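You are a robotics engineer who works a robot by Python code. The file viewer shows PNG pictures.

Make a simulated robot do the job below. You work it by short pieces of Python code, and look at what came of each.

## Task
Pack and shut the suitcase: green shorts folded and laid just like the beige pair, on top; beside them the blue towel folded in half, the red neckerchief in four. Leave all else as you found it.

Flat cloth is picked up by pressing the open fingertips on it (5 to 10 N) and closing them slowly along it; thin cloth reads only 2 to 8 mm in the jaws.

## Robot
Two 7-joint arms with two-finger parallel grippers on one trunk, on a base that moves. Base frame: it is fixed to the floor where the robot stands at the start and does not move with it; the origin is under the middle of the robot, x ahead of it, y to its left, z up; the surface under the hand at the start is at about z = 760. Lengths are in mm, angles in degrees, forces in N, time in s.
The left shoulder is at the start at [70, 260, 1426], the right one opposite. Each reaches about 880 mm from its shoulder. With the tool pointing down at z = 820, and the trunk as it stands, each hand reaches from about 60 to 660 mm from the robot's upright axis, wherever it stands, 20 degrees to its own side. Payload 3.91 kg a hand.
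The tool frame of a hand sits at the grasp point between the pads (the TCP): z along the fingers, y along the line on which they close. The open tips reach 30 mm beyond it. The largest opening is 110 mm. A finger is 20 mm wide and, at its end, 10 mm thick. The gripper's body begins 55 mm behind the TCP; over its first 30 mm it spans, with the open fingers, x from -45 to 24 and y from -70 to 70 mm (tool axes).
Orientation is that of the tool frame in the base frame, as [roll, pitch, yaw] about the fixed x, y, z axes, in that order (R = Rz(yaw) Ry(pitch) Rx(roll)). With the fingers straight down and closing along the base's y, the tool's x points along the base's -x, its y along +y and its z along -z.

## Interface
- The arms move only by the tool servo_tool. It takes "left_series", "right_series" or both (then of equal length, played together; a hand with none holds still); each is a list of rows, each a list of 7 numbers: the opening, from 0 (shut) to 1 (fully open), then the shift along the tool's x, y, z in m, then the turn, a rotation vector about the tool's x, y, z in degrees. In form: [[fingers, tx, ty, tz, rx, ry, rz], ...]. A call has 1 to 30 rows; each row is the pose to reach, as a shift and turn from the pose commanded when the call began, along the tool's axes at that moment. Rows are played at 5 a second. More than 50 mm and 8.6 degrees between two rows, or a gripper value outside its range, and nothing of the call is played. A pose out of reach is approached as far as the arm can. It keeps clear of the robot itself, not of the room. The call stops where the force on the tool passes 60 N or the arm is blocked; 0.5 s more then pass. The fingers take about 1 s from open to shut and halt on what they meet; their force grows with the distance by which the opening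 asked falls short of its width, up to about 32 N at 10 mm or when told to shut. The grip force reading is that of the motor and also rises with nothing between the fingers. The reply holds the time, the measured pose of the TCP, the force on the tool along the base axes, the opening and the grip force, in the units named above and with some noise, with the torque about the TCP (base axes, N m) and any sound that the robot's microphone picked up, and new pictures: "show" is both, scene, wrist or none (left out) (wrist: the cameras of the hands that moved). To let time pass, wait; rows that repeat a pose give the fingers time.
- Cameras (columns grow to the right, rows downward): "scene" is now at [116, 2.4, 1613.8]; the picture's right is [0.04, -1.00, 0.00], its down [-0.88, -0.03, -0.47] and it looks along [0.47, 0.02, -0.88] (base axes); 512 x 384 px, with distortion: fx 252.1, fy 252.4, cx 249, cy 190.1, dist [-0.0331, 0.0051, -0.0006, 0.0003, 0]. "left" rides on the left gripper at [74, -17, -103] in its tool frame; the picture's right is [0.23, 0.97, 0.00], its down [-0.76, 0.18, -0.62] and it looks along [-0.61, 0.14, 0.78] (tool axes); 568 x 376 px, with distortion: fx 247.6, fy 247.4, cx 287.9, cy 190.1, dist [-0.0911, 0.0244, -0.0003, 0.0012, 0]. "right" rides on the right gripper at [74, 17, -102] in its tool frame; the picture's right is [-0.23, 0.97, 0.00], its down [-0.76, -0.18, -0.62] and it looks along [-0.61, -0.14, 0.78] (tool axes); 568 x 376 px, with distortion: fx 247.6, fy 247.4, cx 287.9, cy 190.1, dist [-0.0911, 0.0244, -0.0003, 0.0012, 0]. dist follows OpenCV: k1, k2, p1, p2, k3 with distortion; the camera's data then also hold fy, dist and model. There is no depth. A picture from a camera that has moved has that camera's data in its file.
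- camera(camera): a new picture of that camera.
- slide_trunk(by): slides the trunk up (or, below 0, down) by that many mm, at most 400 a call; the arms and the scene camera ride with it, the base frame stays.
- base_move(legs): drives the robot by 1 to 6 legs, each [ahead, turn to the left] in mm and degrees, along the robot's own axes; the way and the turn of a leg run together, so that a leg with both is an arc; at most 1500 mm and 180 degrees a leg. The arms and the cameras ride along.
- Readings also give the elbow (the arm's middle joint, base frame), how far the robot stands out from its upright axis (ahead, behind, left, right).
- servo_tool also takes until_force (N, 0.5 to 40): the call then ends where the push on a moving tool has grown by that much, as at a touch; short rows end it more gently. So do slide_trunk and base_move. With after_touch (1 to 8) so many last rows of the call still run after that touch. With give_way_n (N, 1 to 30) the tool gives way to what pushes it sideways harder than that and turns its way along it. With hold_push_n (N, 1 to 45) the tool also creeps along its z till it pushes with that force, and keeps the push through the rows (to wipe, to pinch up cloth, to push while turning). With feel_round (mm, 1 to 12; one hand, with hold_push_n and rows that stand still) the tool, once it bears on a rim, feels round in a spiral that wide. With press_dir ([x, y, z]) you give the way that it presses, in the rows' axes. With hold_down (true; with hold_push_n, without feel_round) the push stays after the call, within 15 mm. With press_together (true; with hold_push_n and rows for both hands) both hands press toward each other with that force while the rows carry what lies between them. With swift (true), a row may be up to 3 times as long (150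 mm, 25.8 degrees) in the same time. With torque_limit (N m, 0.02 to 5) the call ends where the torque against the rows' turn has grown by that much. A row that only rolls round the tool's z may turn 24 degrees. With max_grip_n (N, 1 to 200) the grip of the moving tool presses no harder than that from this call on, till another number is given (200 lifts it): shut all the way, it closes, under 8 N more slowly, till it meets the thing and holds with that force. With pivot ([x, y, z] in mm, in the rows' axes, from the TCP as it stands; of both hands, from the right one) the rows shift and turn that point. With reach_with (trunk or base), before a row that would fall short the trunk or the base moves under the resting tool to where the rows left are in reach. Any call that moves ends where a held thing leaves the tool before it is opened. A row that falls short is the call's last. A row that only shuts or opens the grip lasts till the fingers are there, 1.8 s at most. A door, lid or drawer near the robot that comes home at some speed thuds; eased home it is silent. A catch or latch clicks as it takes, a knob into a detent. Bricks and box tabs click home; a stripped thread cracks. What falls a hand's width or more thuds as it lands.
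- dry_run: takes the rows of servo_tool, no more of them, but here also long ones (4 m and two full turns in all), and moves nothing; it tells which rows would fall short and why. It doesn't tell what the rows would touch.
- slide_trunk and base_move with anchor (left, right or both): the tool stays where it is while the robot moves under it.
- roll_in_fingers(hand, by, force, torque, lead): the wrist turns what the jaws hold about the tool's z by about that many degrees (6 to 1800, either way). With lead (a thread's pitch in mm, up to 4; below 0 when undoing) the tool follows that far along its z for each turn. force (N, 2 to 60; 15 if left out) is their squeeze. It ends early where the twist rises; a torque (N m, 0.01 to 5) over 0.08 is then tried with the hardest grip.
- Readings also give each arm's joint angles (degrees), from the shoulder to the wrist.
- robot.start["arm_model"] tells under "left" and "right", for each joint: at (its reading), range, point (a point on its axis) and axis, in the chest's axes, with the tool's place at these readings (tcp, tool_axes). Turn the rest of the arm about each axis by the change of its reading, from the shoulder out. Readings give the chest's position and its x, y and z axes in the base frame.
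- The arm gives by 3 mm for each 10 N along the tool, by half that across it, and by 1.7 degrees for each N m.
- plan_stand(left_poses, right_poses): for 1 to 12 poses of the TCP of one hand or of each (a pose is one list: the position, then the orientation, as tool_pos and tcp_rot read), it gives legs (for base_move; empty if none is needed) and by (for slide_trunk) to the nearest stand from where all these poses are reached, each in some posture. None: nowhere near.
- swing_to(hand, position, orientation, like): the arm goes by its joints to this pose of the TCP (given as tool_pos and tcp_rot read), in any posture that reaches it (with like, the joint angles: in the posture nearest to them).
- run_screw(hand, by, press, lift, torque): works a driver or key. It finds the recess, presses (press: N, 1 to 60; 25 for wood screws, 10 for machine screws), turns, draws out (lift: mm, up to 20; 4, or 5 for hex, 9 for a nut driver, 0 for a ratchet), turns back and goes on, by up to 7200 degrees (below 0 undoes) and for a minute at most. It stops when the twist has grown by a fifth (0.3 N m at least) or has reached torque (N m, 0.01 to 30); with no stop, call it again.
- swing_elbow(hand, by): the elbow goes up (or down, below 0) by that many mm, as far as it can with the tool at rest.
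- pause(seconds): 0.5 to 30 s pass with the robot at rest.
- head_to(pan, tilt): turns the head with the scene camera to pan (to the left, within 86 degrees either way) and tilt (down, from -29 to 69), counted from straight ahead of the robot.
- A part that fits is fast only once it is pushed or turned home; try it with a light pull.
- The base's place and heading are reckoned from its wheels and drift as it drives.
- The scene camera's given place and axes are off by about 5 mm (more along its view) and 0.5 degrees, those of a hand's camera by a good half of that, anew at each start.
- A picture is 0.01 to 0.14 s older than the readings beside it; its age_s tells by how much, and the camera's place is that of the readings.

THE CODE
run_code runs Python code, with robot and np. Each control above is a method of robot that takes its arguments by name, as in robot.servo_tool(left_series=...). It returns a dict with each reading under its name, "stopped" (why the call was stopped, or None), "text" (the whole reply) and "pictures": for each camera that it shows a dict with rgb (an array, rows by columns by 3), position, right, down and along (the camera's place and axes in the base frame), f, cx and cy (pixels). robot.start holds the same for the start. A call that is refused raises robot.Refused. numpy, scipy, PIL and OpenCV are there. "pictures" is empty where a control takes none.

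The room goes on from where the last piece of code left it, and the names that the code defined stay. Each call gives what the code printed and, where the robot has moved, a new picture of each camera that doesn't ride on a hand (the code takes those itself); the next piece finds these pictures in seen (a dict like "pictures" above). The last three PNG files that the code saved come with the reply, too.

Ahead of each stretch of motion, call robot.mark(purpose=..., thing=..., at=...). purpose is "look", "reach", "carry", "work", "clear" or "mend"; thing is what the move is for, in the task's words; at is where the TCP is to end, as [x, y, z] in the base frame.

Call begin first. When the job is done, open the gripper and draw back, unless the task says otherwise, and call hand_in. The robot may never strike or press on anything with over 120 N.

Request:
begin()

```text
The code runs in /workdir/runs/start0.
t: 0.0
left_tool_pos: [527.1, 300.6, 936.7]
left_tcp_rot: [-179.9, 0.0, -179.9]
left_ft_force: [0.0, 0.0, 0.0]
left_moment: [0.0, 0.0, 0.0]
left_opening: 110.0
left_grip_force: 0.0
left_joint angles: [21.8, -3.4, 21.1, 83.1, -40.4, -106.4, 20.7]
left_elbow: [238.0, 249.0, 1085.0]
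right_tool_pos: [545.6, -249.3, 1014.6]
right_tcp_rot: [180.0, 0.0, 180.0]
right_ft_force: [0.0, 0.0, 0.0]
right_moment: [0.0, 0.0, 0.0]
right_opening: 110.0
right_grip_force: 0.0
right_joint angles: [80.4, 29.6, -103.7, 84.4, -70.8, -6.5, 144.7]
right_elbow: [408.0, -421.0, 1361.0]
trunk travel left (down, up): [-936.0, 4.0]
robot x, y, heading: [2.1, 3.1, 0.1]
stands out: [610.0, 280.0, 380.0, 500.0]
chest position: [0.3, 0.0, 1425.5]
chest axes: [[1.0, 0.0, -0.0002], [0.0, 1.0, 0.0], [0.0002, 0.0, 1.0]]
head pan, tilt: [2.2, 62.2]
at 0 s; pictures: scene
```

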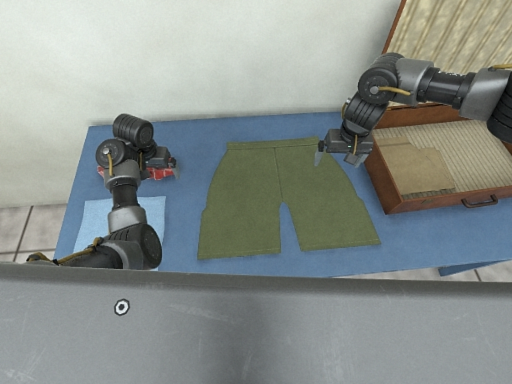

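```python
from PIL import Image
import cv2, json
print({k:(v if k not in('pictures',) else list(v.keys())) for k,v in robot.start.items()})
def save(p,name,s=2,crop=None):
    im=Image.fromarray(p['rgb'] if isinstance(p,dict) else p)
    if crop: im=im.crop(crop)
    im=im.resize((int(im.width*s),int(im.height*s)),Image.LANCZOS); im.save(name)
P={}
for c in ['scene','left','right']:
    r=robot.camera(camera=c); P[c]=r['pictures'][c]
    print({k:v for k,v in P[c].items() if k!='rgb'})
    save(P[c],c+'.png',3 if c=='scene' else 2)
```

```text
{'stopped': None, 'text': 't: 0.0\nleft_tool_pos: [527.1, 300.6, 936.7]\nleft_tcp_rot: [-179.9, 0.0, -179.9]\nleft_ft_force: [0.0, 0.0, 0.0]\nleft_moment: [0.0, 0.0, 0.0]\nleft_opening: 110.0\nleft_grip_force: 0.0\nleft_joint angles: [21.8, -3.4, 21.1, 83.1, -40.4, -106.4, 20.7]\nleft_elbow: [238.0, 249.0, 1085.0]\nright_tool_pos: [545.6, -249.3, 1014.6]\nright_tcp_rot: [180.0, 0.0, 180.0]\nright_ft_force: [0.0, 0.0, 0.0]\nright_moment: [0.0, 0.0, 0.0]\nright_opening: 110.0\nright_grip_force: 0.0\nright_joint angles: [80.4, 29.6, -103.7, 84.4, -70.8, -6.5, 144.7]\nright_elbow: [408.0, -421.0, 1361.0]\ntrunk travel left (down, up): [-936.0, 4.0]\nrobot x, y, heading: [2.1, 3.1, 0.1]\nstands out: [610.0, 280.0, 380.0, 500.0]\nchest position: [0.3, 0.0, 1425.5]\nchest axes: [[1.0, 0.0, -0.0002], [0.0, 1.0, 0.0], [0.0002, 0.0, 1.0]]\nhead pan, tilt: [2.2, 62.2]', 't': 0.0, 'left_tool_pos': [527.1, 300.6, 936.7], 'left_tcp_rot': [-179.9, 0.0, -179.9], 'left_ft_force': [0.0, 0.0, 0.0], 'left_moment': [0.0, 0.0, 0.0], 'left_opening': 110.0, 'left_grip_force': 0.0, 'left_joint angles': [21.8, -3.4, 21.1, 83.1, -40.4, -106.4, 20.7], 'left_elbow': [238.0, 249.0, 1085.0], 'right_tool_pos': [545.6, -249.3, 1014.6], 'right_tcp_rot': [180.0, 0.0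, 180.0], 'right_ft_force': [0.0, 0.0, 0.0], 'right_moment': [0.0, 0.0, 0.0], 'right_opening': 110.0, 'right_grip_force': 0.0, 'right_joint angles': [80.4, 29.6, -103.7, 84.4, -70.8, -6.5, 144.7], 'right_elbow': [408.0, -421.0, 1361.0], 'trunk travel left (down, up)': [-936.0, 4.0], 'robot x, y, heading': [2.1, 3.1, 0.1], 'stands out': [610.0, 280.0, 380.0, 500.0], 'chest position': [0.3, 0.0, 1425.5], 'chest axes': [[1.0, 0.0, -0.0002], [0.0, 1.0, 0.0], [0.0002, 0.0, 1.0]], 'head pan, tilt': [2.2, 62.2], 'pictures': ['scene', 'right', 'left'], 'arm_model': {'left': {'at': [21.83, -3.37, 21.09, 83.15, -40.38, -106.43, 20.69], 'range': [[-66.0, 170.0], [-23.0, 147.0], [-147.0, 147.0], [2.0, 144.0], [-84.0, 84.0], [-115.0, 115.0], [-172.0, 172.0]], 'point': [[69.7, 187.8, 0.1], [69.7, 260.2, 0.1], [111.9, 253.5, -105.1], [237.4, 249.1, -340.4], [457.2, 327.1, -320.3], [526.8, 301.0, -298.4], [526.8, 300.9, -353.4]], 'axis': [[0.0, -1.0, 0.0], [0.9282, 0.0, 0.372], [-0.3714, 0.0588, 0.9266], [0.3136, -0.9314, 0.1847], [-0.2645, 0.1012, 0.9591], [-0.352, -0.936, 0.0017], [0.0004, 0.0017, 1.0]], 'slides': [False, False, False, False, False, False, False], 'tcp': [526.8, 300.6, -488.4], 'tool_axes': [[-1.0, -0.0015, 0.0004], [-0.0015, 1.0, -0.0017], [-0.0004, -0.0017, -1.0]]}, 'right': {'at': [80.4, 29.57, -103.69, 84.41, -70.85, -6.54, 144.74], 'range': [[-66.0, 170.0], [-23.0, 147.0], [-147.0, 147.0], [2.0, 144.0], [-84.0, 84.0], [-115.0, 115.0], [-172.0, 172.0]], 'point': [[69.7, -187.7, 0.1], [69.7, -260.1, 0.1], [167.1, -316.1, -16.4], [407.7, -420.6, -64.4], [552.3, -254.4, -143.6], [545.2, -249.3, -220.6], [545.2, -249.3, -275.6]], 'axis': [[0.0, -1.0, 0.0], [-0.1666, 0.0, -0.986], [0.8576, -0.4935, -0.1449], [0.277, 0.2058, 0.9386], [0.8113, -0.5735, -0.1137], [0.5773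, 0.8166, 0.0002], [0.0002, 0.0, -1.0]], 'slides': [False, False, False, False, False, False, False], 'tcp': [545.2, -249.3, -410.6], 'tool_axes': [[-1.0, 0.0, -0.0002], [0.0, 1.0, 0.0], [0.0002, 0.0, -1.0]]}}}
{'position': array([ 116. ,    2.4, 1613.8]), 'right': array([ 0.038 , -0.9993,  0.    ]), 'down': array([-0.8843, -0.0336, -0.4657]), 'along': array([ 0.4654,  0.0177, -0.8849]), 'f': 252.1, 'cx': 249.0, 'cy': 190.1, 'fy': 252.4, 'dist': array([-0.0331,  0.0051, -0.0006,  0.0003,  0.    ]), 'model': 'radial', 'age_s': 0.022}
{'position': array([ 452.8,  283.3, 1039. ]), 'right': array([-0.2259,  0.9741, -0.0018]), 'down': array([0.7612, 0.1776, 0.6238]), 'along': array([ 0.6079,  0.1396, -0.7816]), 'f': 247.6, 'cx': 287.9, 'cy': 190.1, 'fy': 247.4, 'dist': array([-0.0911,  0.0244, -0.0003,  0.0012,  0.    ]), 'model': 'radial', 'age_s': 0.035}
{'position': array([ 473.1, -232. , 1115.9]), 'right': array([2.299e-01, 9.732e-01, 5.000e-04]), 'down': array([ 0.76  , -0.1798,  0.6246]), 'along': array([ 0.608 , -0.1432, -0.781 ]), 'f': 247.6, 'cx': 287.9, 'cy': 190.1, 'fy': 247.4, 'dist': array([-0.0911,  0.0244, -0.0003,  0.0012,  0.    ]), 'model': 'radial', 'age_s': 0.016}
at 0 s; pictures: scene.png, left.png, right.png
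```

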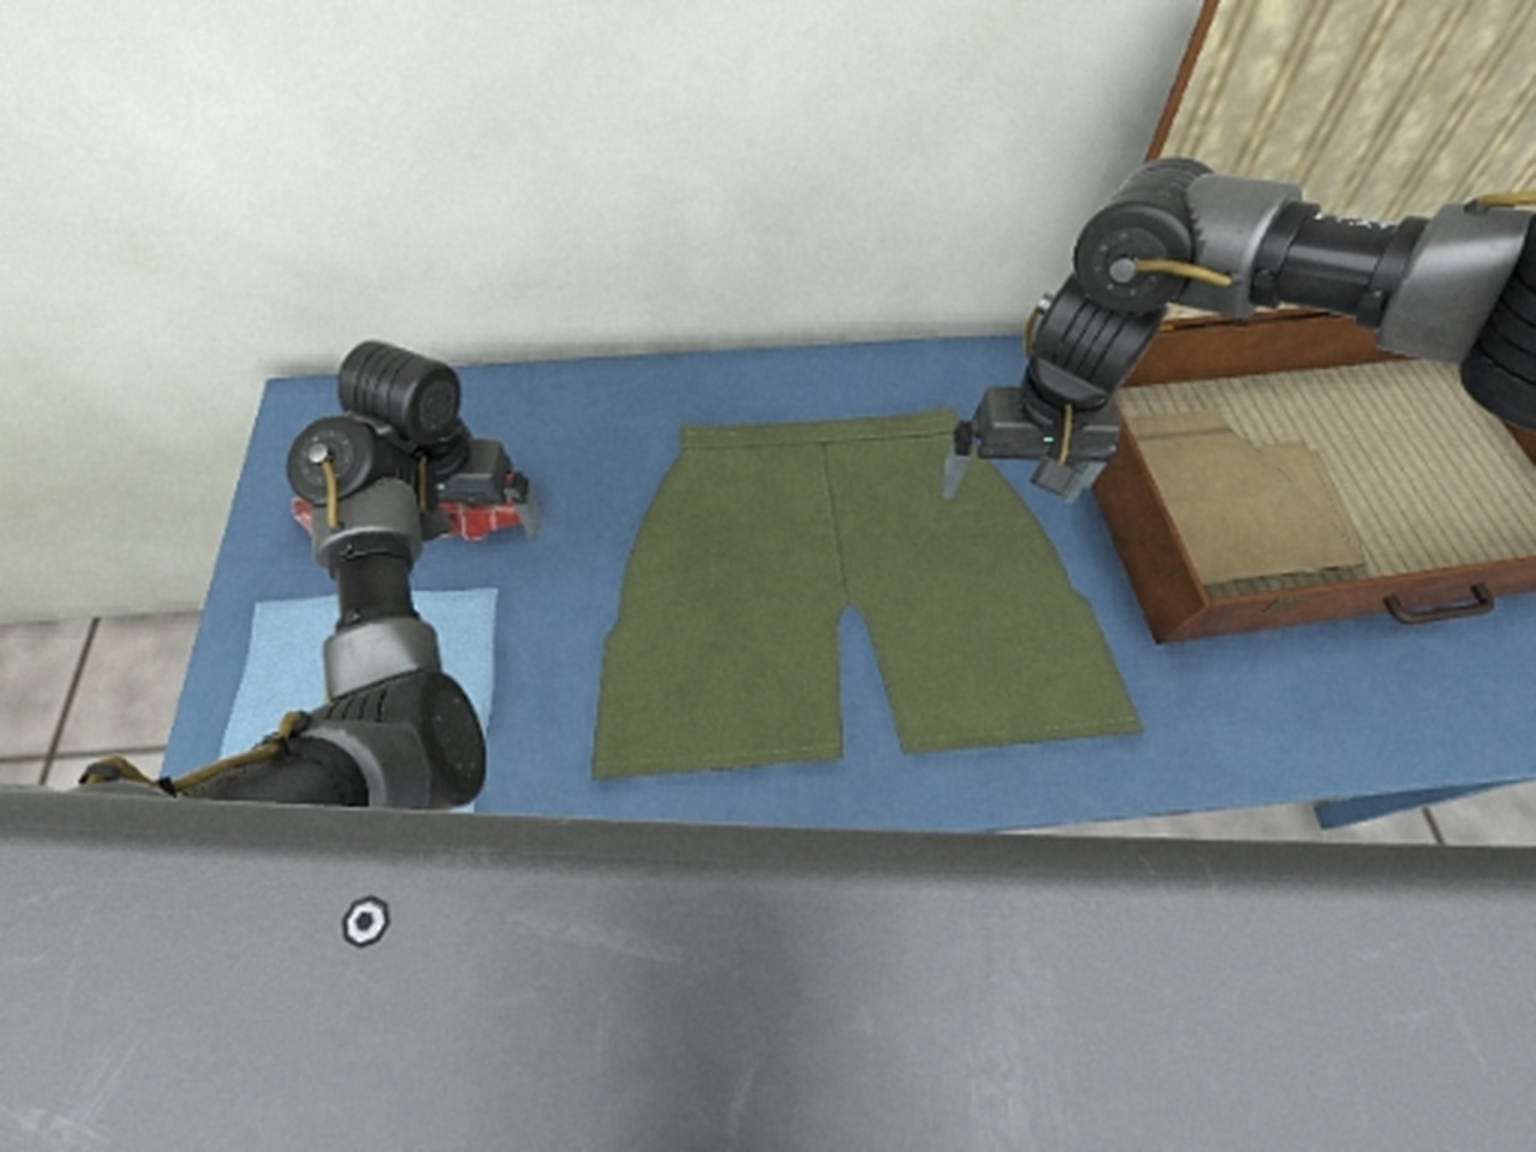

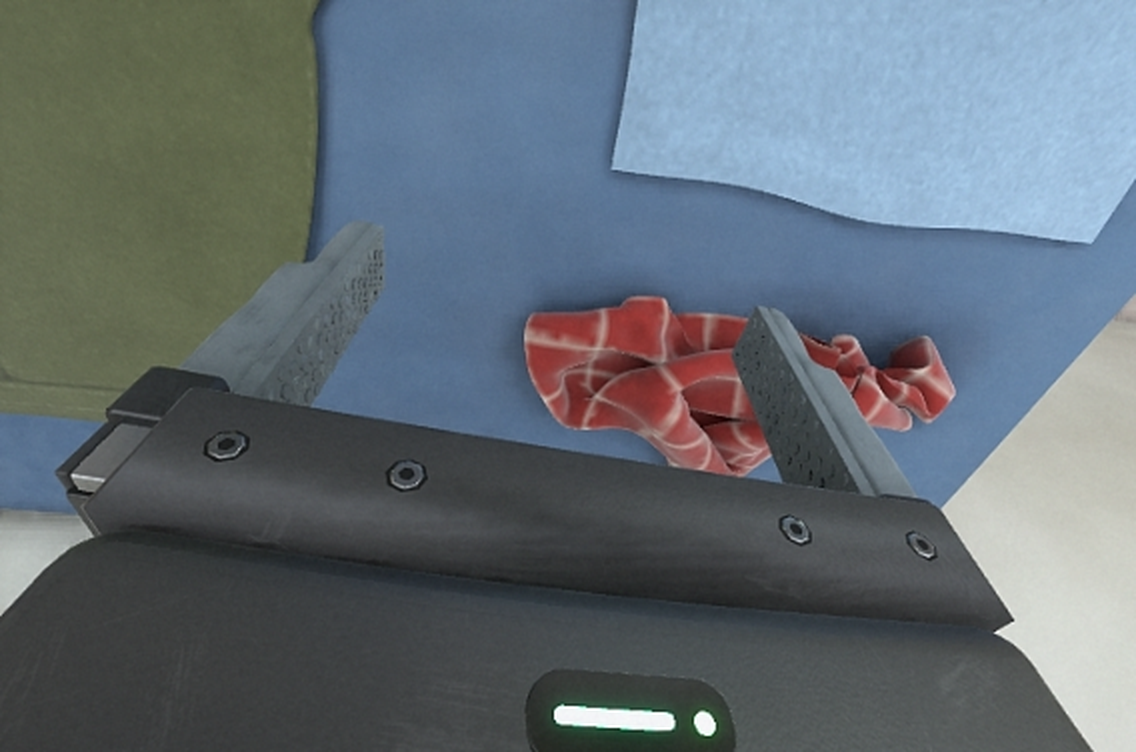

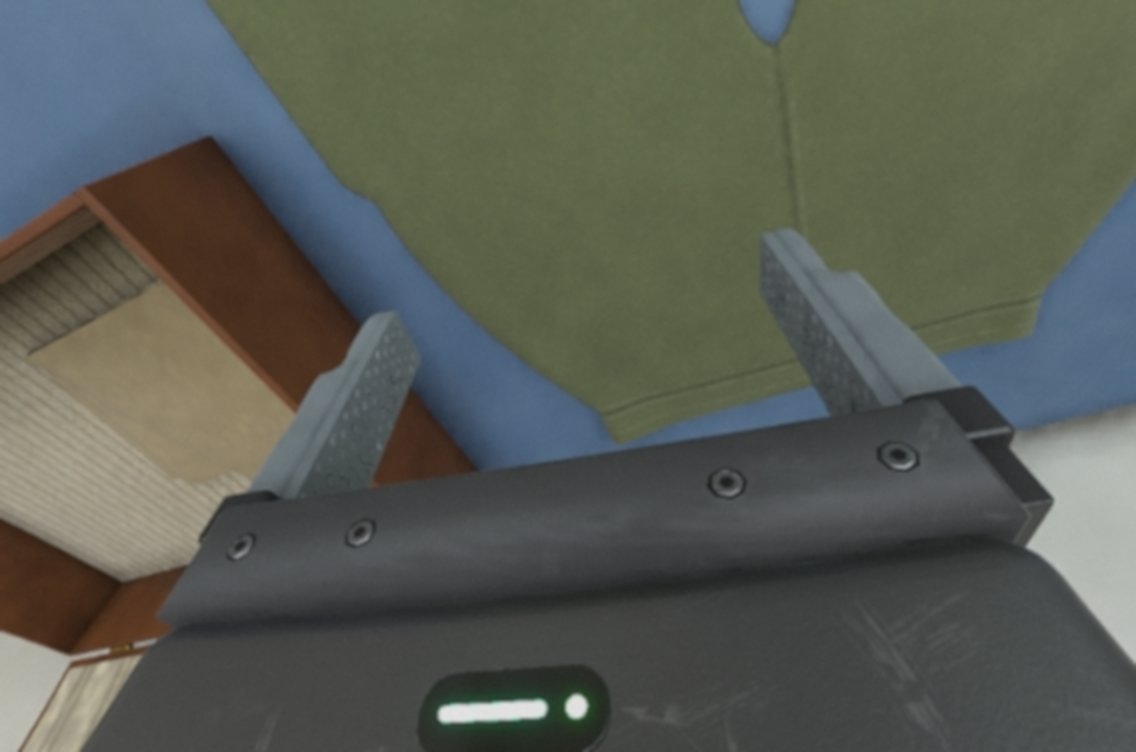

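```python
from scipy.spatial.transform import Rotation as Rot
from PIL import ImageDraw
def Kd(p): return np.array([[p['f'],0,p['cx']],[0,p['fy'],p['cy']],[0,0,1.]]),np.array(p['dist'],float)
def Rc(p): return np.array([p['right'],p['down'],p['along']],float)
def ray(p,u,v):
    K,d=Kd(p); x=cv2.undistortPointsIter(np.array([[[u,v]]],float),K,d,None,None,(3,50,1e-9))[0,0]
    r=Rc(p).T@np.array([x[0],x[1],1]); return r/np.linalg.norm(r)
def hit(p,u,v,z=760):
    r=ray(p,u,v); o=np.array(p['position']); return o+r*(z-o[2])/r[2]
def proj(p,X):
    X=np.atleast_2d(np.array(X,float)); c=(X-np.array(p['position']))@Rc(p).T
    x=c[:,0]/c[:,2]; y=c[:,1]/c[:,2]; k1,k2,p1,p2,k3=p['dist']; r2=x*x+y*y
    f=1+k1*r2+k2*r2**2+k3*r2**3
    u=p['f']*(x*f+2*p1*x*y+p2*(r2+2*x*x))+p['cx']; v=p['fy']*(y*f+p1*(r2+2*y*y)+2*p2*x*y)+p['cy']
    bad=(c[:,2]<=1)|(r2>3.2); u[bad]=-99; v[bad]=-99
    return np.stack([u,v],1)
def tri(obs):
    A=np.zeros((3,3));b=np.zeros(3)
    for p,u,v in obs:
        r=ray(p,u,v);M=np.eye(3)-np.outer(r,r);A+=M;b+=M@np.array(p['position'])
    X=np.linalg.solve(A,b)
    return X,[float(np.linalg.norm(np.cross(X-np.array(p['position']),ray(p,u,v)))) for p,u,v in obs]
def ortho(p,name,x0,x1,y0,y1,z=760,s=1.0,grid=50,pts=None):
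    # picture up = +x, picture left = +y
    W=int((y1-y0)*s);H=int((x1-x0)*s)
    yy,xx=np.meshgrid(y1-np.arange(W)/s,x1-np.arange(H)/s)
    uv=proj(p,np.stack([xx.ravel(),yy.ravel(),np.full(xx.size,z)],1)).astype(np.float32)
    im=cv2.remap(p['rgb'],uv[:,0].reshape(H,W),uv[:,1].reshape(H,W),cv2.INTER_CUBIC)
    raw=im.copy()
    I=Image.fromarray(im);D=ImageDraw.Draw(I,'RGBA')
    if grid:
        for x in range(int(np.ceil(x0/grid))*grid,int(x1)+1,grid):
            D.line([(0,(x1-x)*s),(W,(x1-x)*s)],fill=(255,255,255,60));D.text((2,(x1-x)*s),str(x),fill=(255,255,0,255))
        for y in range(int(np.ceil(y0/grid))*grid,int(y1)+1,grid):
            D.line([((y1-y)*s,0),((y1-y)*s,H)],fill=(255,255,255,60));D.text(((y1-y)*s+2,2),str(y),fill=(255,255,0,255))
    if pts is not None:
        for q in pts:
            u,v=(y1-q[1])*s,(x1-q[0])*s; D.ellipse([u-3,v-3,u+3,v+3],outline=(255,0,255,255))
    if name: I.save(name)
    return raw
ortho(P['scene'],'a.png',100,900,-1000,700,s=0.9)
ortho(P['left'],'b.png',300,800,50,650,s=1.8)
save(P['scene'],'c.png',8,(350,100,512,230))
```

```text
at 0 s; pictures: a.png, b.png, c.png
```

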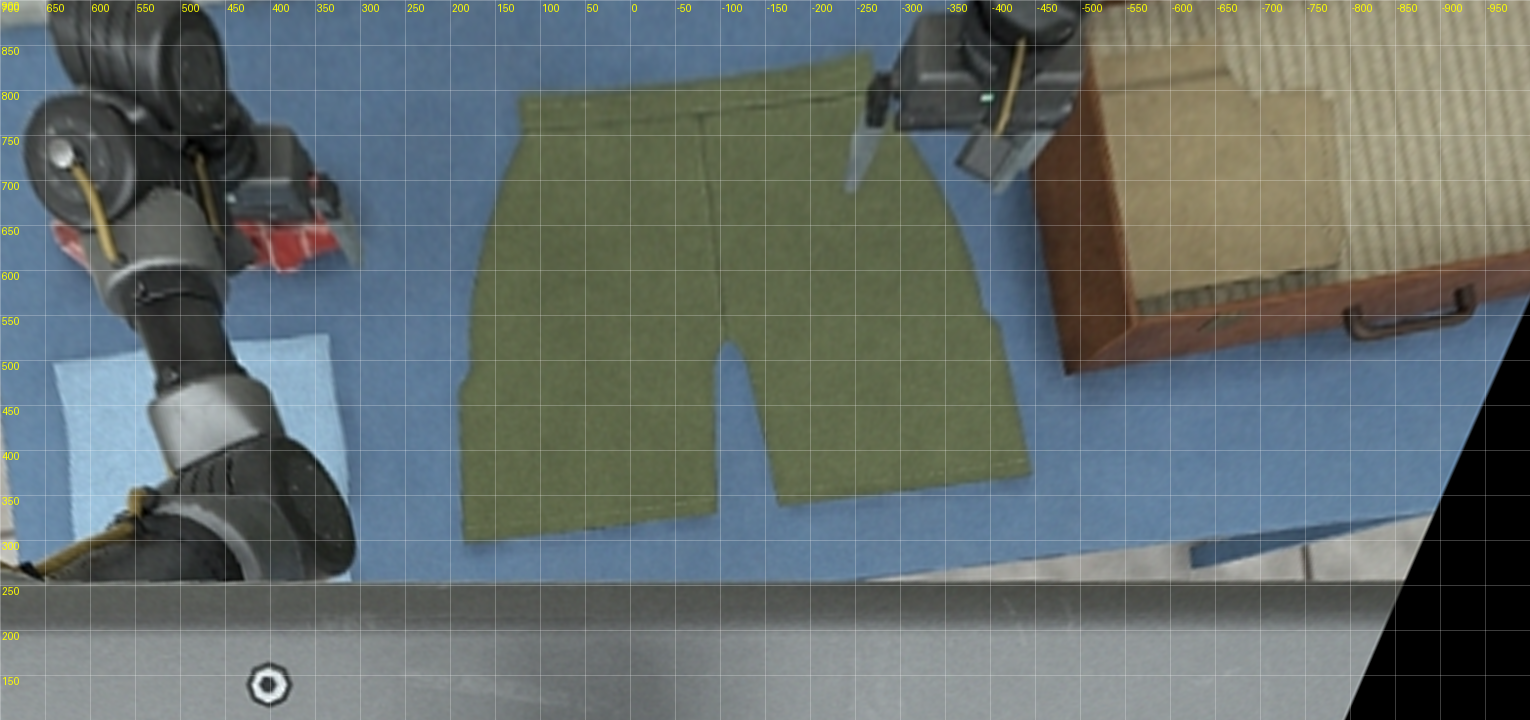

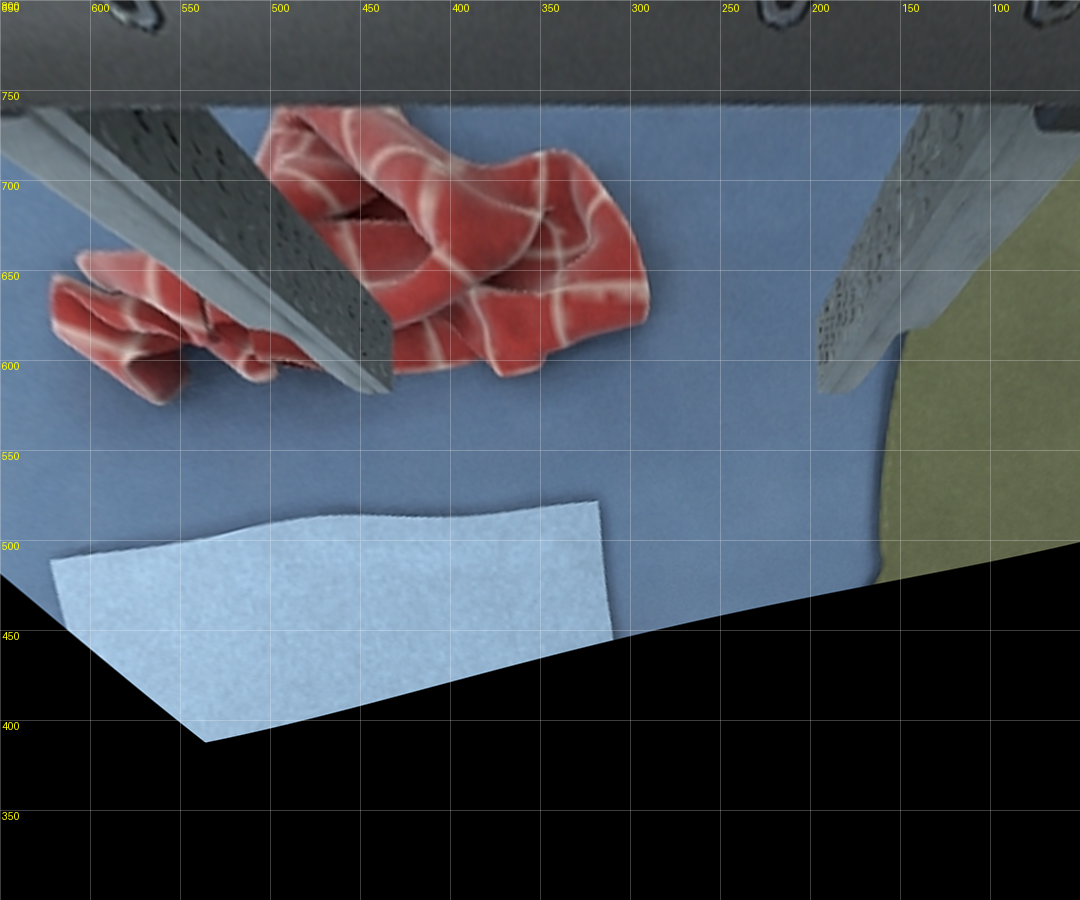

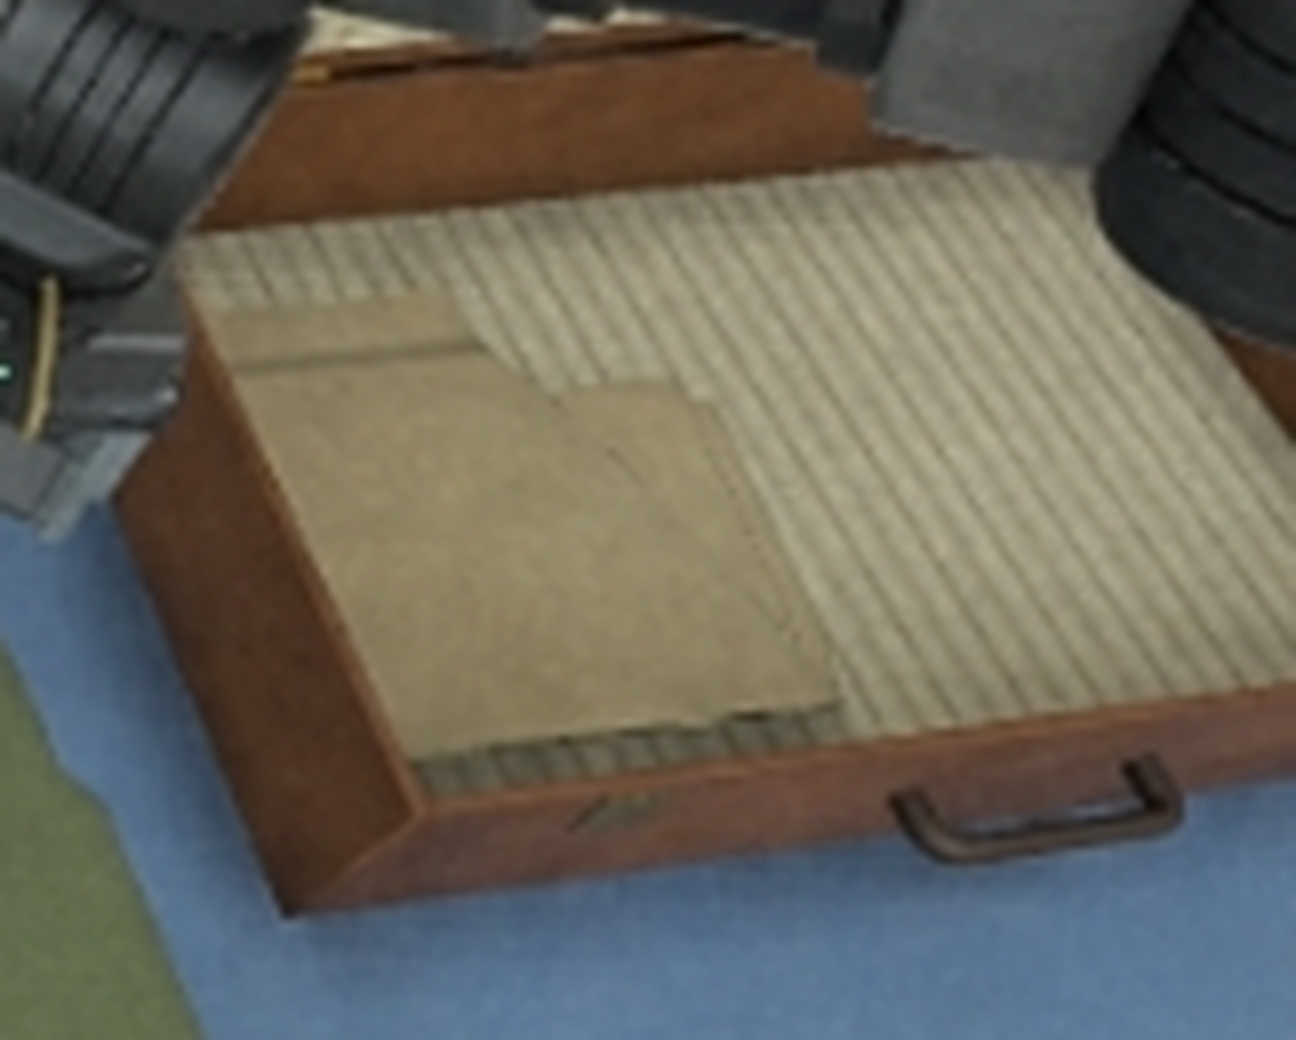

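```python
S,L,R=P['scene'],P['left'],P['right']
print(tri([(S,497/3-.33,589/3-.33),(L,611/2-.25,169/2-.25)]))
print(tri([(S,256/3-.33,602/3-.33),(L,1091/2-.25,243/2-.25)]))
print(tri([(S,850/3-.33,605/3-.33),(R,773/2-.25,44/2-.25)]))
print(tri([(S,682/3-.33,428/3-.33),(R,1033/2-.25,336/2-.25)]))
print(tri([(S,954/3-.33,409/3-.33),(R,620/2-.25,443/2-.25)]))
print('case bottom',tri([(S,1158/3-.33,643/3-.33),(R,211/2-.25,137/2-.25)]))
print('case top',tri([(S,1207/3-.33,603/3-.33),(R,82/2-.25,190/2-.25)]))
robot.mark(purpose='look',thing='suitcase and beige shorts',at=[545.6,-249.3,1014.6])
r=robot.head_to(pan=-42,tilt=48)
print(r['text'])
S2=r['pictures']['scene']
save(S2,'a.png',3)
```

```text
(array([506.91342253, 314.3973317 , 809.05687072]), [3.6830402429787408, 3.6830402429787283])
(array([494.87620534, 640.87382964, 751.28696589]), [6.736197378201189, 6.7361973782012425])
(array([ 523.75738695, -112.83914005,  750.10266302]), [3.7907590819873453, 3.790759081987126])
(array([795.76747398, 122.18737601, 756.70075634]), [1.8974050571991836, 1.897405057199134])
(array([ 855.79498108, -273.6800294 ,  743.48514497]), [1.1537293823552637, 1.1537293823553647])
case bottom (array([ 480.72152166, -482.06478946,  772.33474753]), [2.310739409850159, 2.310739409850302])
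case top (array([ 481.08814799, -480.76653767,  883.90965717]), [1.431468256512083, 1.4314682565120411])
t: 1.5
left_tool_pos: [527.1, 300.6, 936.7]
left_tcp_rot: [-179.9, 0.0, -179.9]
left_ft_force: [0.0, -0.1, 0.1]
left_moment: [0.02, -0.01, 0.0]
left_opening: 110.0
left_grip_force: 0.0
left_joint angles: [21.8, -3.4, 21.1, 83.1, -40.4, -106.4, 20.7]
left_elbow: [238.0, 249.0, 1085.0]
right_tool_pos: [545.6, -249.3, 1014.5]
right_tcp_rot: [180.0, 0.0, 180.0]
right_ft_force: [0.0, 0.0, 0.1]
right_moment: [0.0, 0.0, 0.0]
right_opening: 110.0
right_grip_force: 0.0
right_joint angles: [80.4, 29.6, -103.7, 84.4, -70.8, -6.5, 144.7]
right_elbow: [408.0, -421.0, 1361.0]
trunk travel left (down, up): [-936.0, 4.0]
robot x, y, heading: [2.1, 3.1, 0.1]
stands out: [610.0, 280.0, 380.0, 500.0]
chest position: [0.3, 0.0, 1425.5]
chest axes: [[1.0, 0.0, -0.0002], [0.0, 1.0, 0.0], [0.0002, 0.0, 1.0]]
head pan, tilt: [-42.0, 48.0]
at 2 s; pictures: scene, a.png
```

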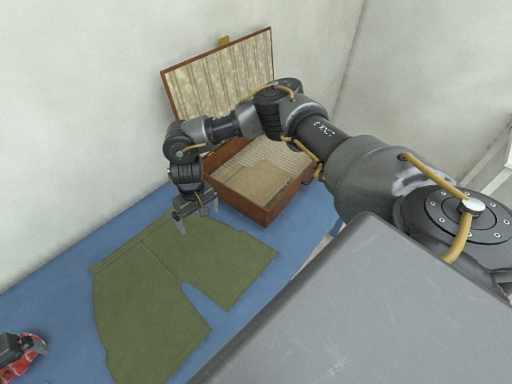

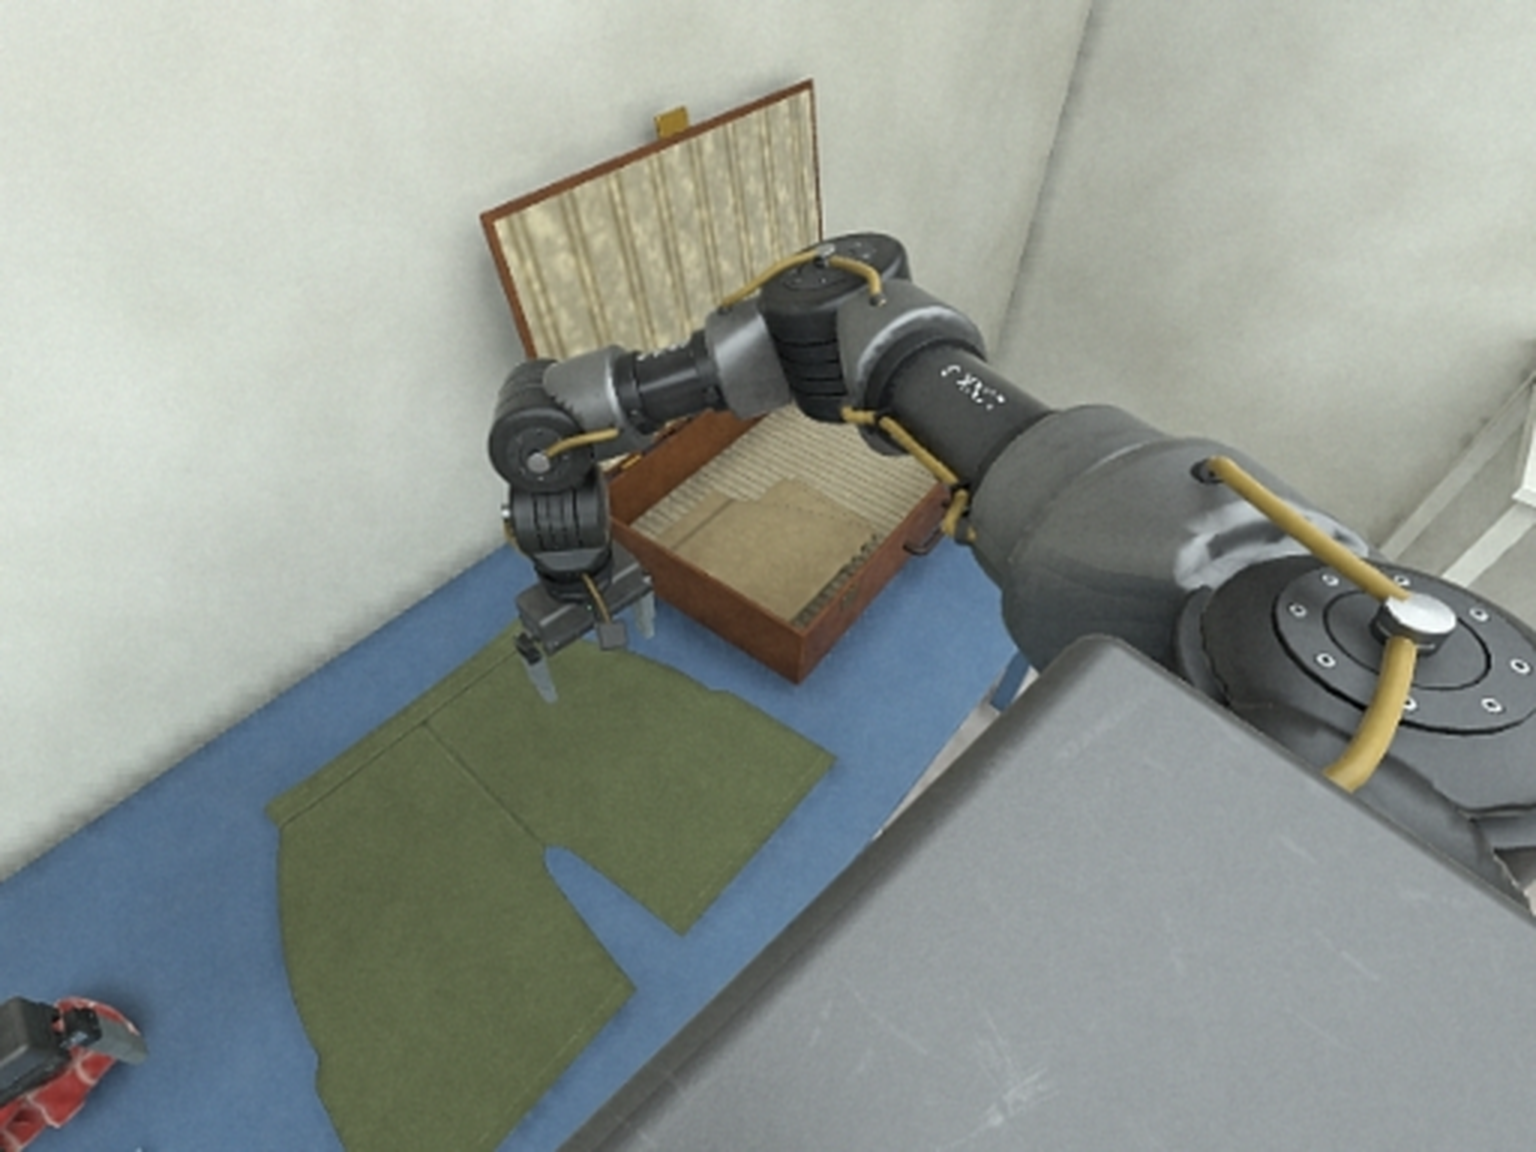

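```python
def avg(cam,n=8):
    ps=[robot.camera(camera=cam)['pictures'][cam] for i in range(n)]
    p=dict(ps[-1]); p['rgb']=np.mean([q['rgb'].astype(float) for q in ps],0).round().astype(np.uint8); return p
S2=avg('scene',12); R2=avg('right',12)
def enh(name,lo=1,hi=99):
    a=np.array(Image.open(name)).astype(float); l,h=np.percentile(a,lo),np.percentile(a,hi)
    Image.fromarray(np.clip((a-l)/(h-l)*255,0,255).astype(np.uint8)).save(name)
save(S2,'a.png',11,(200,140,320,230)); enh('a.png')
save(R2,'b.png',6,(0,80,180,300)); enh('b.png')
ortho(S2,'c.png',400,1000,-1200,-400,z=780,s=1.6)
```

```text
at 2 s; pictures: a.png, b.png, c.png
```

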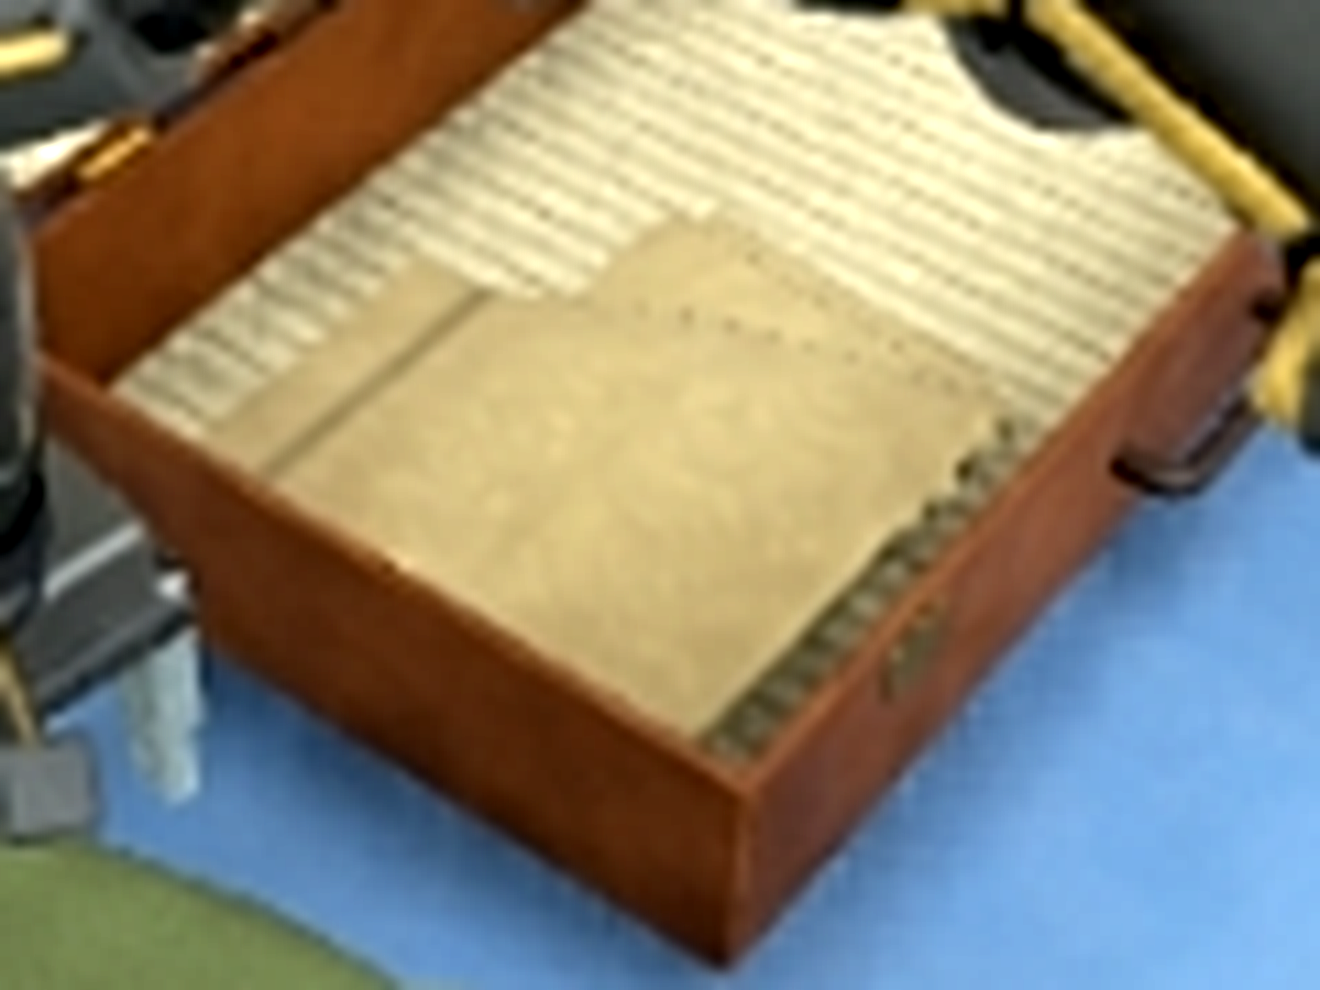

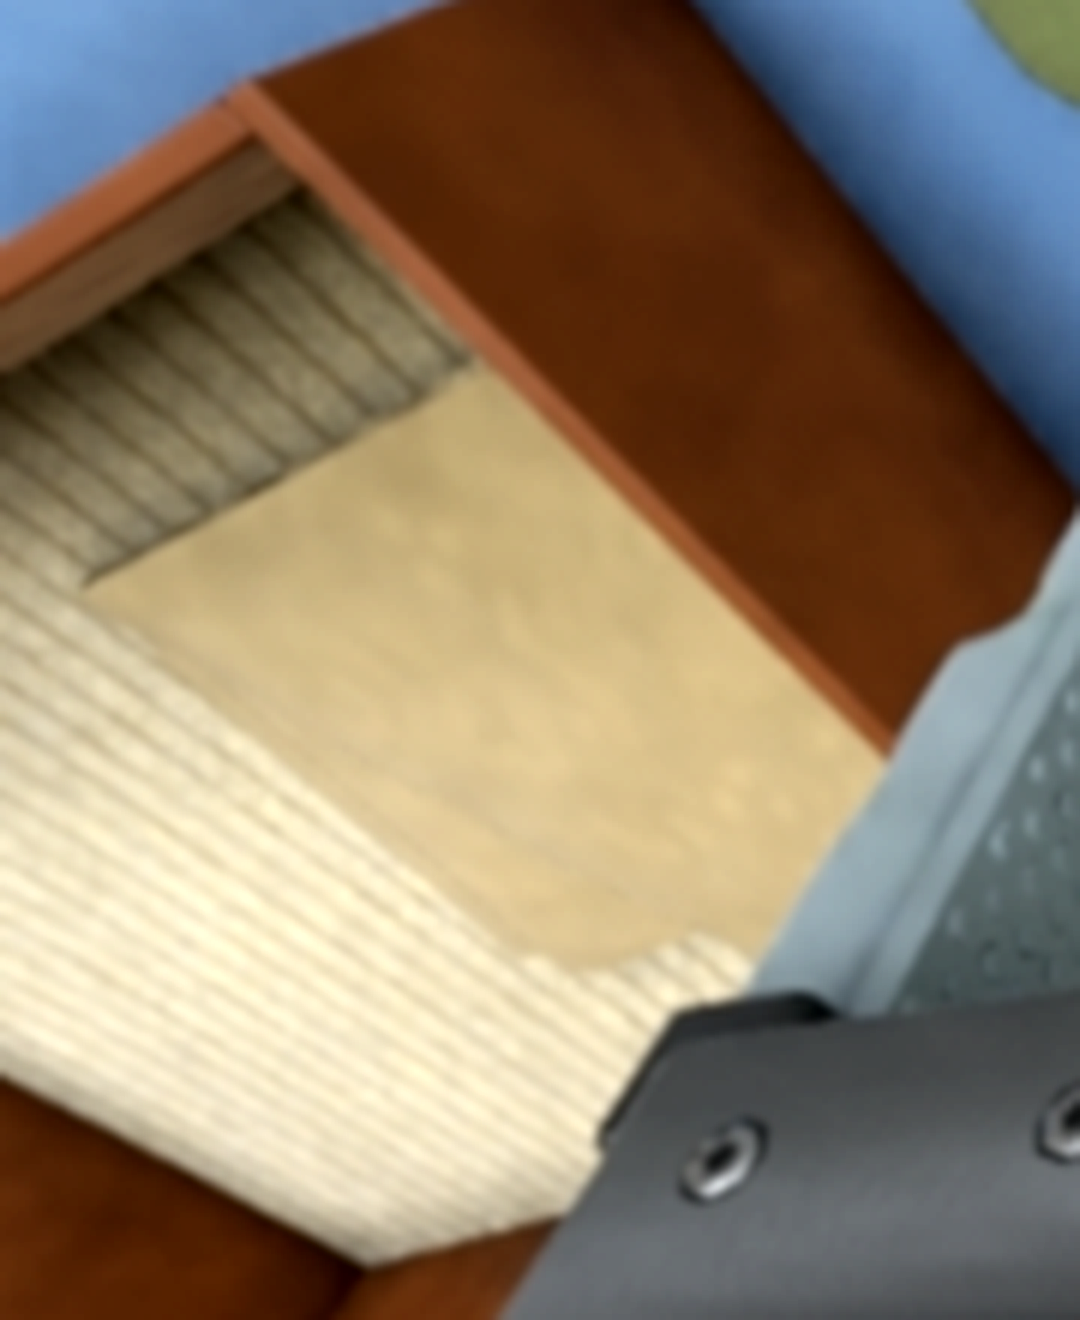

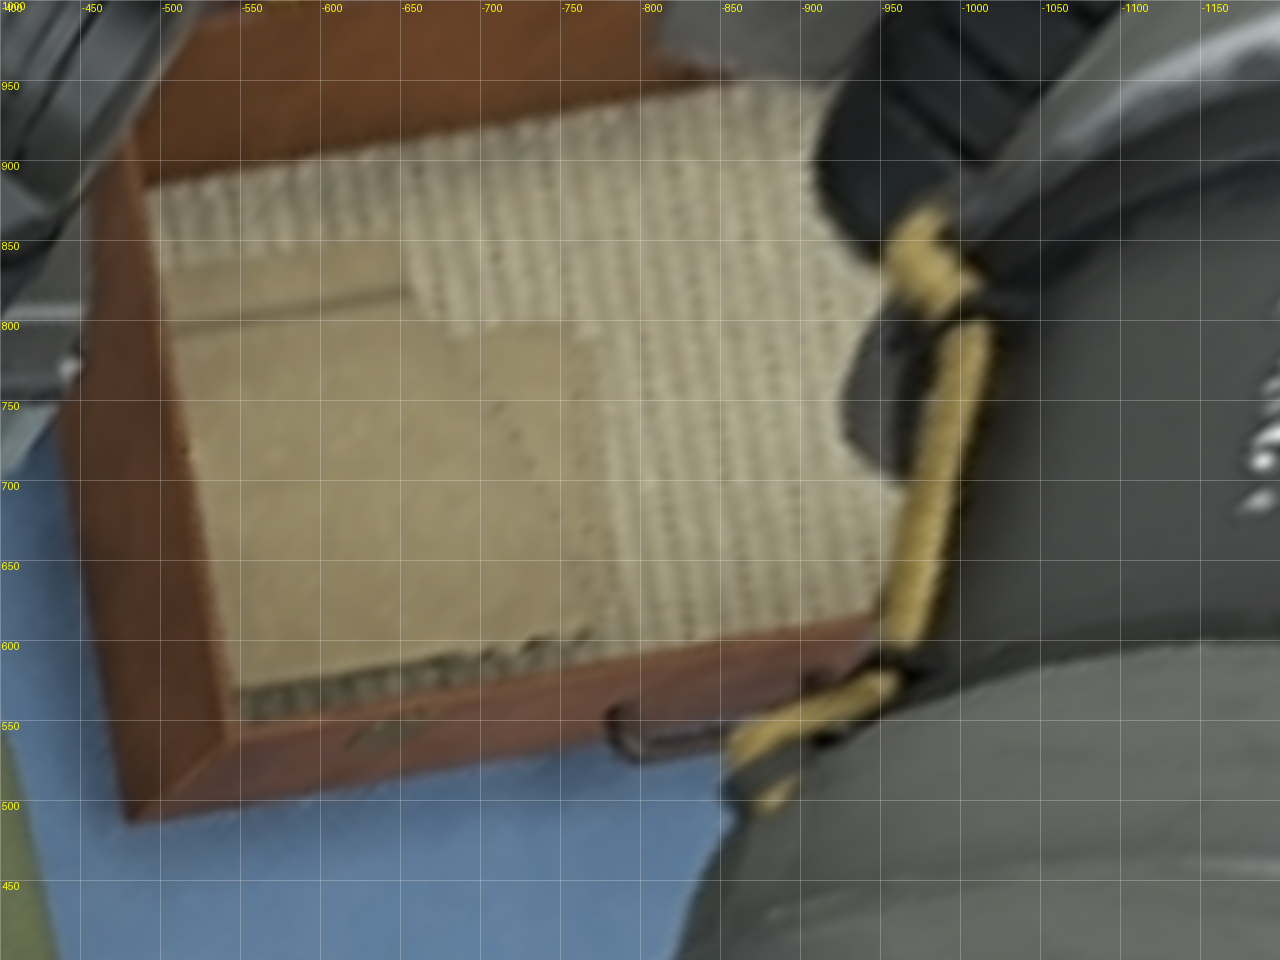

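```python
import time
from scipy.optimize import least_squares
from scipy.spatial.transform import Slerp
AM=robot.start['arm_model']
def rodr(a,t):
    K=np.array([[0,-a[2],a[1]],[a[2],0,-a[0]],[-a[1],a[0],0]]);return np.eye(3)+np.sin(t)*K+(1-np.cos(t))*K@K
_M={h:dict(at=np.array(AM[h]['at']),pt=np.array(AM[h]['point']),ax=np.array(AM[h]['axis'])/np.linalg.norm(AM[h]['axis'],axis=1)[:,None],tcp=np.array(AM[h]['tcp']),R=np.array(AM[h]['tool_axes']).T,rng=np.array(AM[h]['range'])) for h in AM}
def fk(h,q,jac=False):
    m=_M[h];Rr=np.eye(3);t=np.zeros(3);pts=[];axs=[]
    for i in range(7):
        pts.append(Rr@m['pt'][i]+t);axs.append(Rr@m['ax'][i])
        Ri=rodr(m['ax'][i],np.radians(q[i]-m['at'][i]));ti=m['pt'][i]-Ri@m['pt'][i]
        t=Rr@ti+t;Rr=Rr@Ri
    p=Rr@m['tcp']+t;Rt=Rr@m['R'];pts=np.array(pts);axs=np.array(axs)
    if jac: return p,Rt,pts,np.vstack([np.cross(axs,p-pts).T,axs.T])
    return p,Rt,pts
def ik(h,p,Rt,q0,it=60,mar=3):
    m=_M[h];q=np.array(q0,float);lo=m['rng'][:,0]+mar;hi=m['rng'][:,1]-mar
    for k in range(it):
        pp,RR,pts,J=fk(h,q,True)
        e=np.r_[p-pp,Rot.from_matrix(Rt@RR.T).as_rotvec()*200];J=J.copy();J[3:]*=200
        if np.linalg.norm(e)<0.5:break
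        free=np.ones(7,bool)
        for _ in range(3):
            Jf=J*free;dq=np.degrees(Jf.T@np.linalg.solve(Jf@Jf.T+100*np.eye(6),e))
            b=((q<=lo+1e-6)&(dq<0))|((q>=hi-1e-6)&(dq>0))
            if not b.any():break
            free&=~b
        dq*=min(1,15/max(1e-9,np.abs(dq).max()));q=np.clip(q+dq,lo,hi)
    return q,float(np.linalg.norm(e))
def rpy2R(r): return Rot.from_euler('xyz',r,degrees=True).as_matrix()
def R2rpy(Rm): return Rot.from_matrix(Rm).as_euler('xyz',degrees=True)
def Rz(a): return rodr([0,0,1],np.radians(a))
RD=np.diag([-1.,1,-1])
def ori(yaw=0,tilt=0,side=0):
    # yaw: direction the hand camera looks; tilt>0: fingers point outward along that direction
    return Rz(yaw)@rodr([0,1,0],np.radians(-tilt))@rodr([1,0,0],np.radians(side))@RD
ST={}
def upd(r):
    for k,v in r.items():
        if k not in('pictures','text'): ST[k]=v
    return r
upd(r)
def pose(h): return np.array(ST[h+'_tool_pos'],float),rpy2R(ST[h+'_tcp_rot'])
def brief(r,hs=('left','right')):
    print('t',r['t'],'stopped',r['stopped'],'base',r.get('robot x, y, heading'),'chest z',r.get('chest position',[0,0,0])[2])
    for h in hs:
        if h+'_tool_pos' in r: print(' ',h,r[h+'_tool_pos'],r[h+'_tcp_rot'],'F',r[h+'_ft_force'],'open',r[h+'_opening'],r[h+'_grip_force'],'q',r[h+'_joint angles'],'elb',r[h+'_elbow'])
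    known=('t:','left_','right_','trunk travel','robot x','stands out','chest','head pan')
    for l in r['text'].split('\n'):
        if not l.startswith(known): print('  #',l)
def rel(p0,R0,p,Rm,o):
    return [float(np.clip(o,0,1))]+[float(x) for x in R0.T@(np.array(p)-p0)/1000]+[float(x) for x in Rot.from_matrix(R0.T@Rm).as_rotvec(degrees=True)]
for h in ('left','right'):
    p,Rt,pts=fk(h,ST[h+'_joint angles']);print(p,pts.round())
    print(fk(h,np.zeros(7))[2].round(),fk(h,np.zeros(7),True)[3][3:].T.round(2),fk(h,np.zeros(7))[0])
p0,R0=pose('right')
d=robot.dry_run(right_series=[rel(p0,R0,[540,-620,1000],ori(0),1)]);print(d)
```

```text
[ 526.51837142  300.18564194 -488.91528872] [[  70.  188.    0.]
 [  70.  260.    0.]
 [ 112.  253. -105.]
 [ 237.  249. -340.]
 [ 457.  327. -321.]
 [ 527.  301. -299.]
 [ 527.  301. -354.]]
[[  70.  188.    0.]
 [  70.  260.    0.]
 [  70.  260. -113.]
 [ 101.  260. -378.]
 [  70.  260. -610.]
 [  70.  260. -688.]
 [  70.  260. -743.]] [[ 0. -1.  0.]
 [ 1.  0.  0.]
 [-0.  0.  1.]
 [-0. -1. -0.]
 [ 1.  0.  0.]
 [ 0. -1. -0.]
 [-0.  0.  1.]] [  69.98270153  260.1891613  -877.87568293]
[ 545.23631654 -249.40376013 -410.64669308] [[  70. -188.    0.]
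 [  70. -260.    0.]
 [ 167. -316.  -16.]
 [ 408. -421.  -64.]
 [ 552. -255. -144.]
 [ 545. -250. -221.]
 [ 545. -250. -276.]]
[[  70. -188.    0.]
 [  70. -260.    0.]
 [  70. -260. -113.]
 [ 101. -260. -378.]
 [  70. -260. -610.]
 [  70. -260. -688.]
 [  70. -260. -743.]] [[ 0. -1.  0.]
 [-1.  0. -0.]
 [ 0. -0. -1.]
 [-0. -1.  0.]
 [-1.  0. -0.]
 [-0. -1.  0.]
 [ 0. -0. -1.]] [  69.70216113 -260.13293252 -877.85334259]
{'stopped': None, 'text': 'every row is in reach', 'every row is in reach': '', 'pictures': {}}
at 2 s; pictures: scene
```

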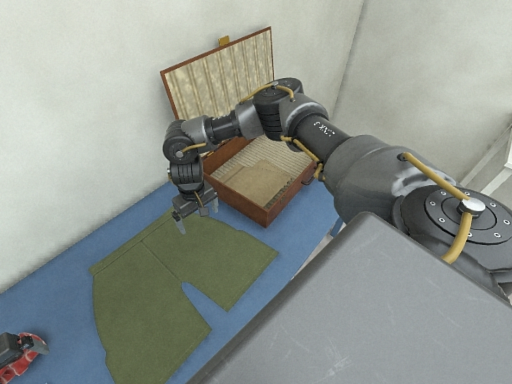

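```python
L2=avg('left',8)
def hsv(p): return cv2.cvtColor(p['rgb'],cv2.COLOR_RGB2HSV).astype(int)
def green(a):
    a=a.astype(int);return ((a[...,1]-a[...,2])>8)&((a[...,1]-a[...,0])>2)
def lblue(a):
    a=a.astype(int);return (a[...,2]>185)&(a[...,2]-a[...,0]>30)
out=np.zeros((1050,1800,3),np.uint8)
for p,col in ((S,(255,255,255)),(S2,(255,255,0)),(L2,(255,0,0)),(R2,(0,255,255))):
    o=ortho(p,None,200,900,-500,700,z=762,s=1.5)
    for m in (green(o),lblue(o)):
        m=cv2.morphologyEx(m.astype(np.uint8),cv2.MORPH_OPEN,np.ones((5,5)))
        cs,_=cv2.findContours(m,cv2.RETR_EXTERNAL,cv2.CHAIN_APPROX_NONE)
        cv2.drawContours(out,[c for c in cs if cv2.contourArea(c)>5000],-1,col,1)
Image.fromarray(out).save('a.png')
for nm,p,h in (('b.png',S,'right'),('c.png',S2,'right')):
    I=Image.fromarray(p['rgb']).resize((512*8,384*8),Image.BICUBIC);D=ImageDraw.Draw(I)
    pp,RR=pose(h);allp=[]
    for sy in (-1,1):
        for x in (-10,10):
            for y in (55,65):
                u,v=(proj(p,pp+RR@np.array([x,sy*y,30]))[0]+.5)*8;D.ellipse([u-2,v-2,u+2,v+2],fill=(255,0,0));allp.append((u,v))
    c=np.mean(allp,0);I.crop((int(c[0]-350),int(c[1]-300),int(c[0]+350),int(c[1]+200))).save(nm)
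```

```text
at 2 s; pictures: a.png, b.png, c.png
```

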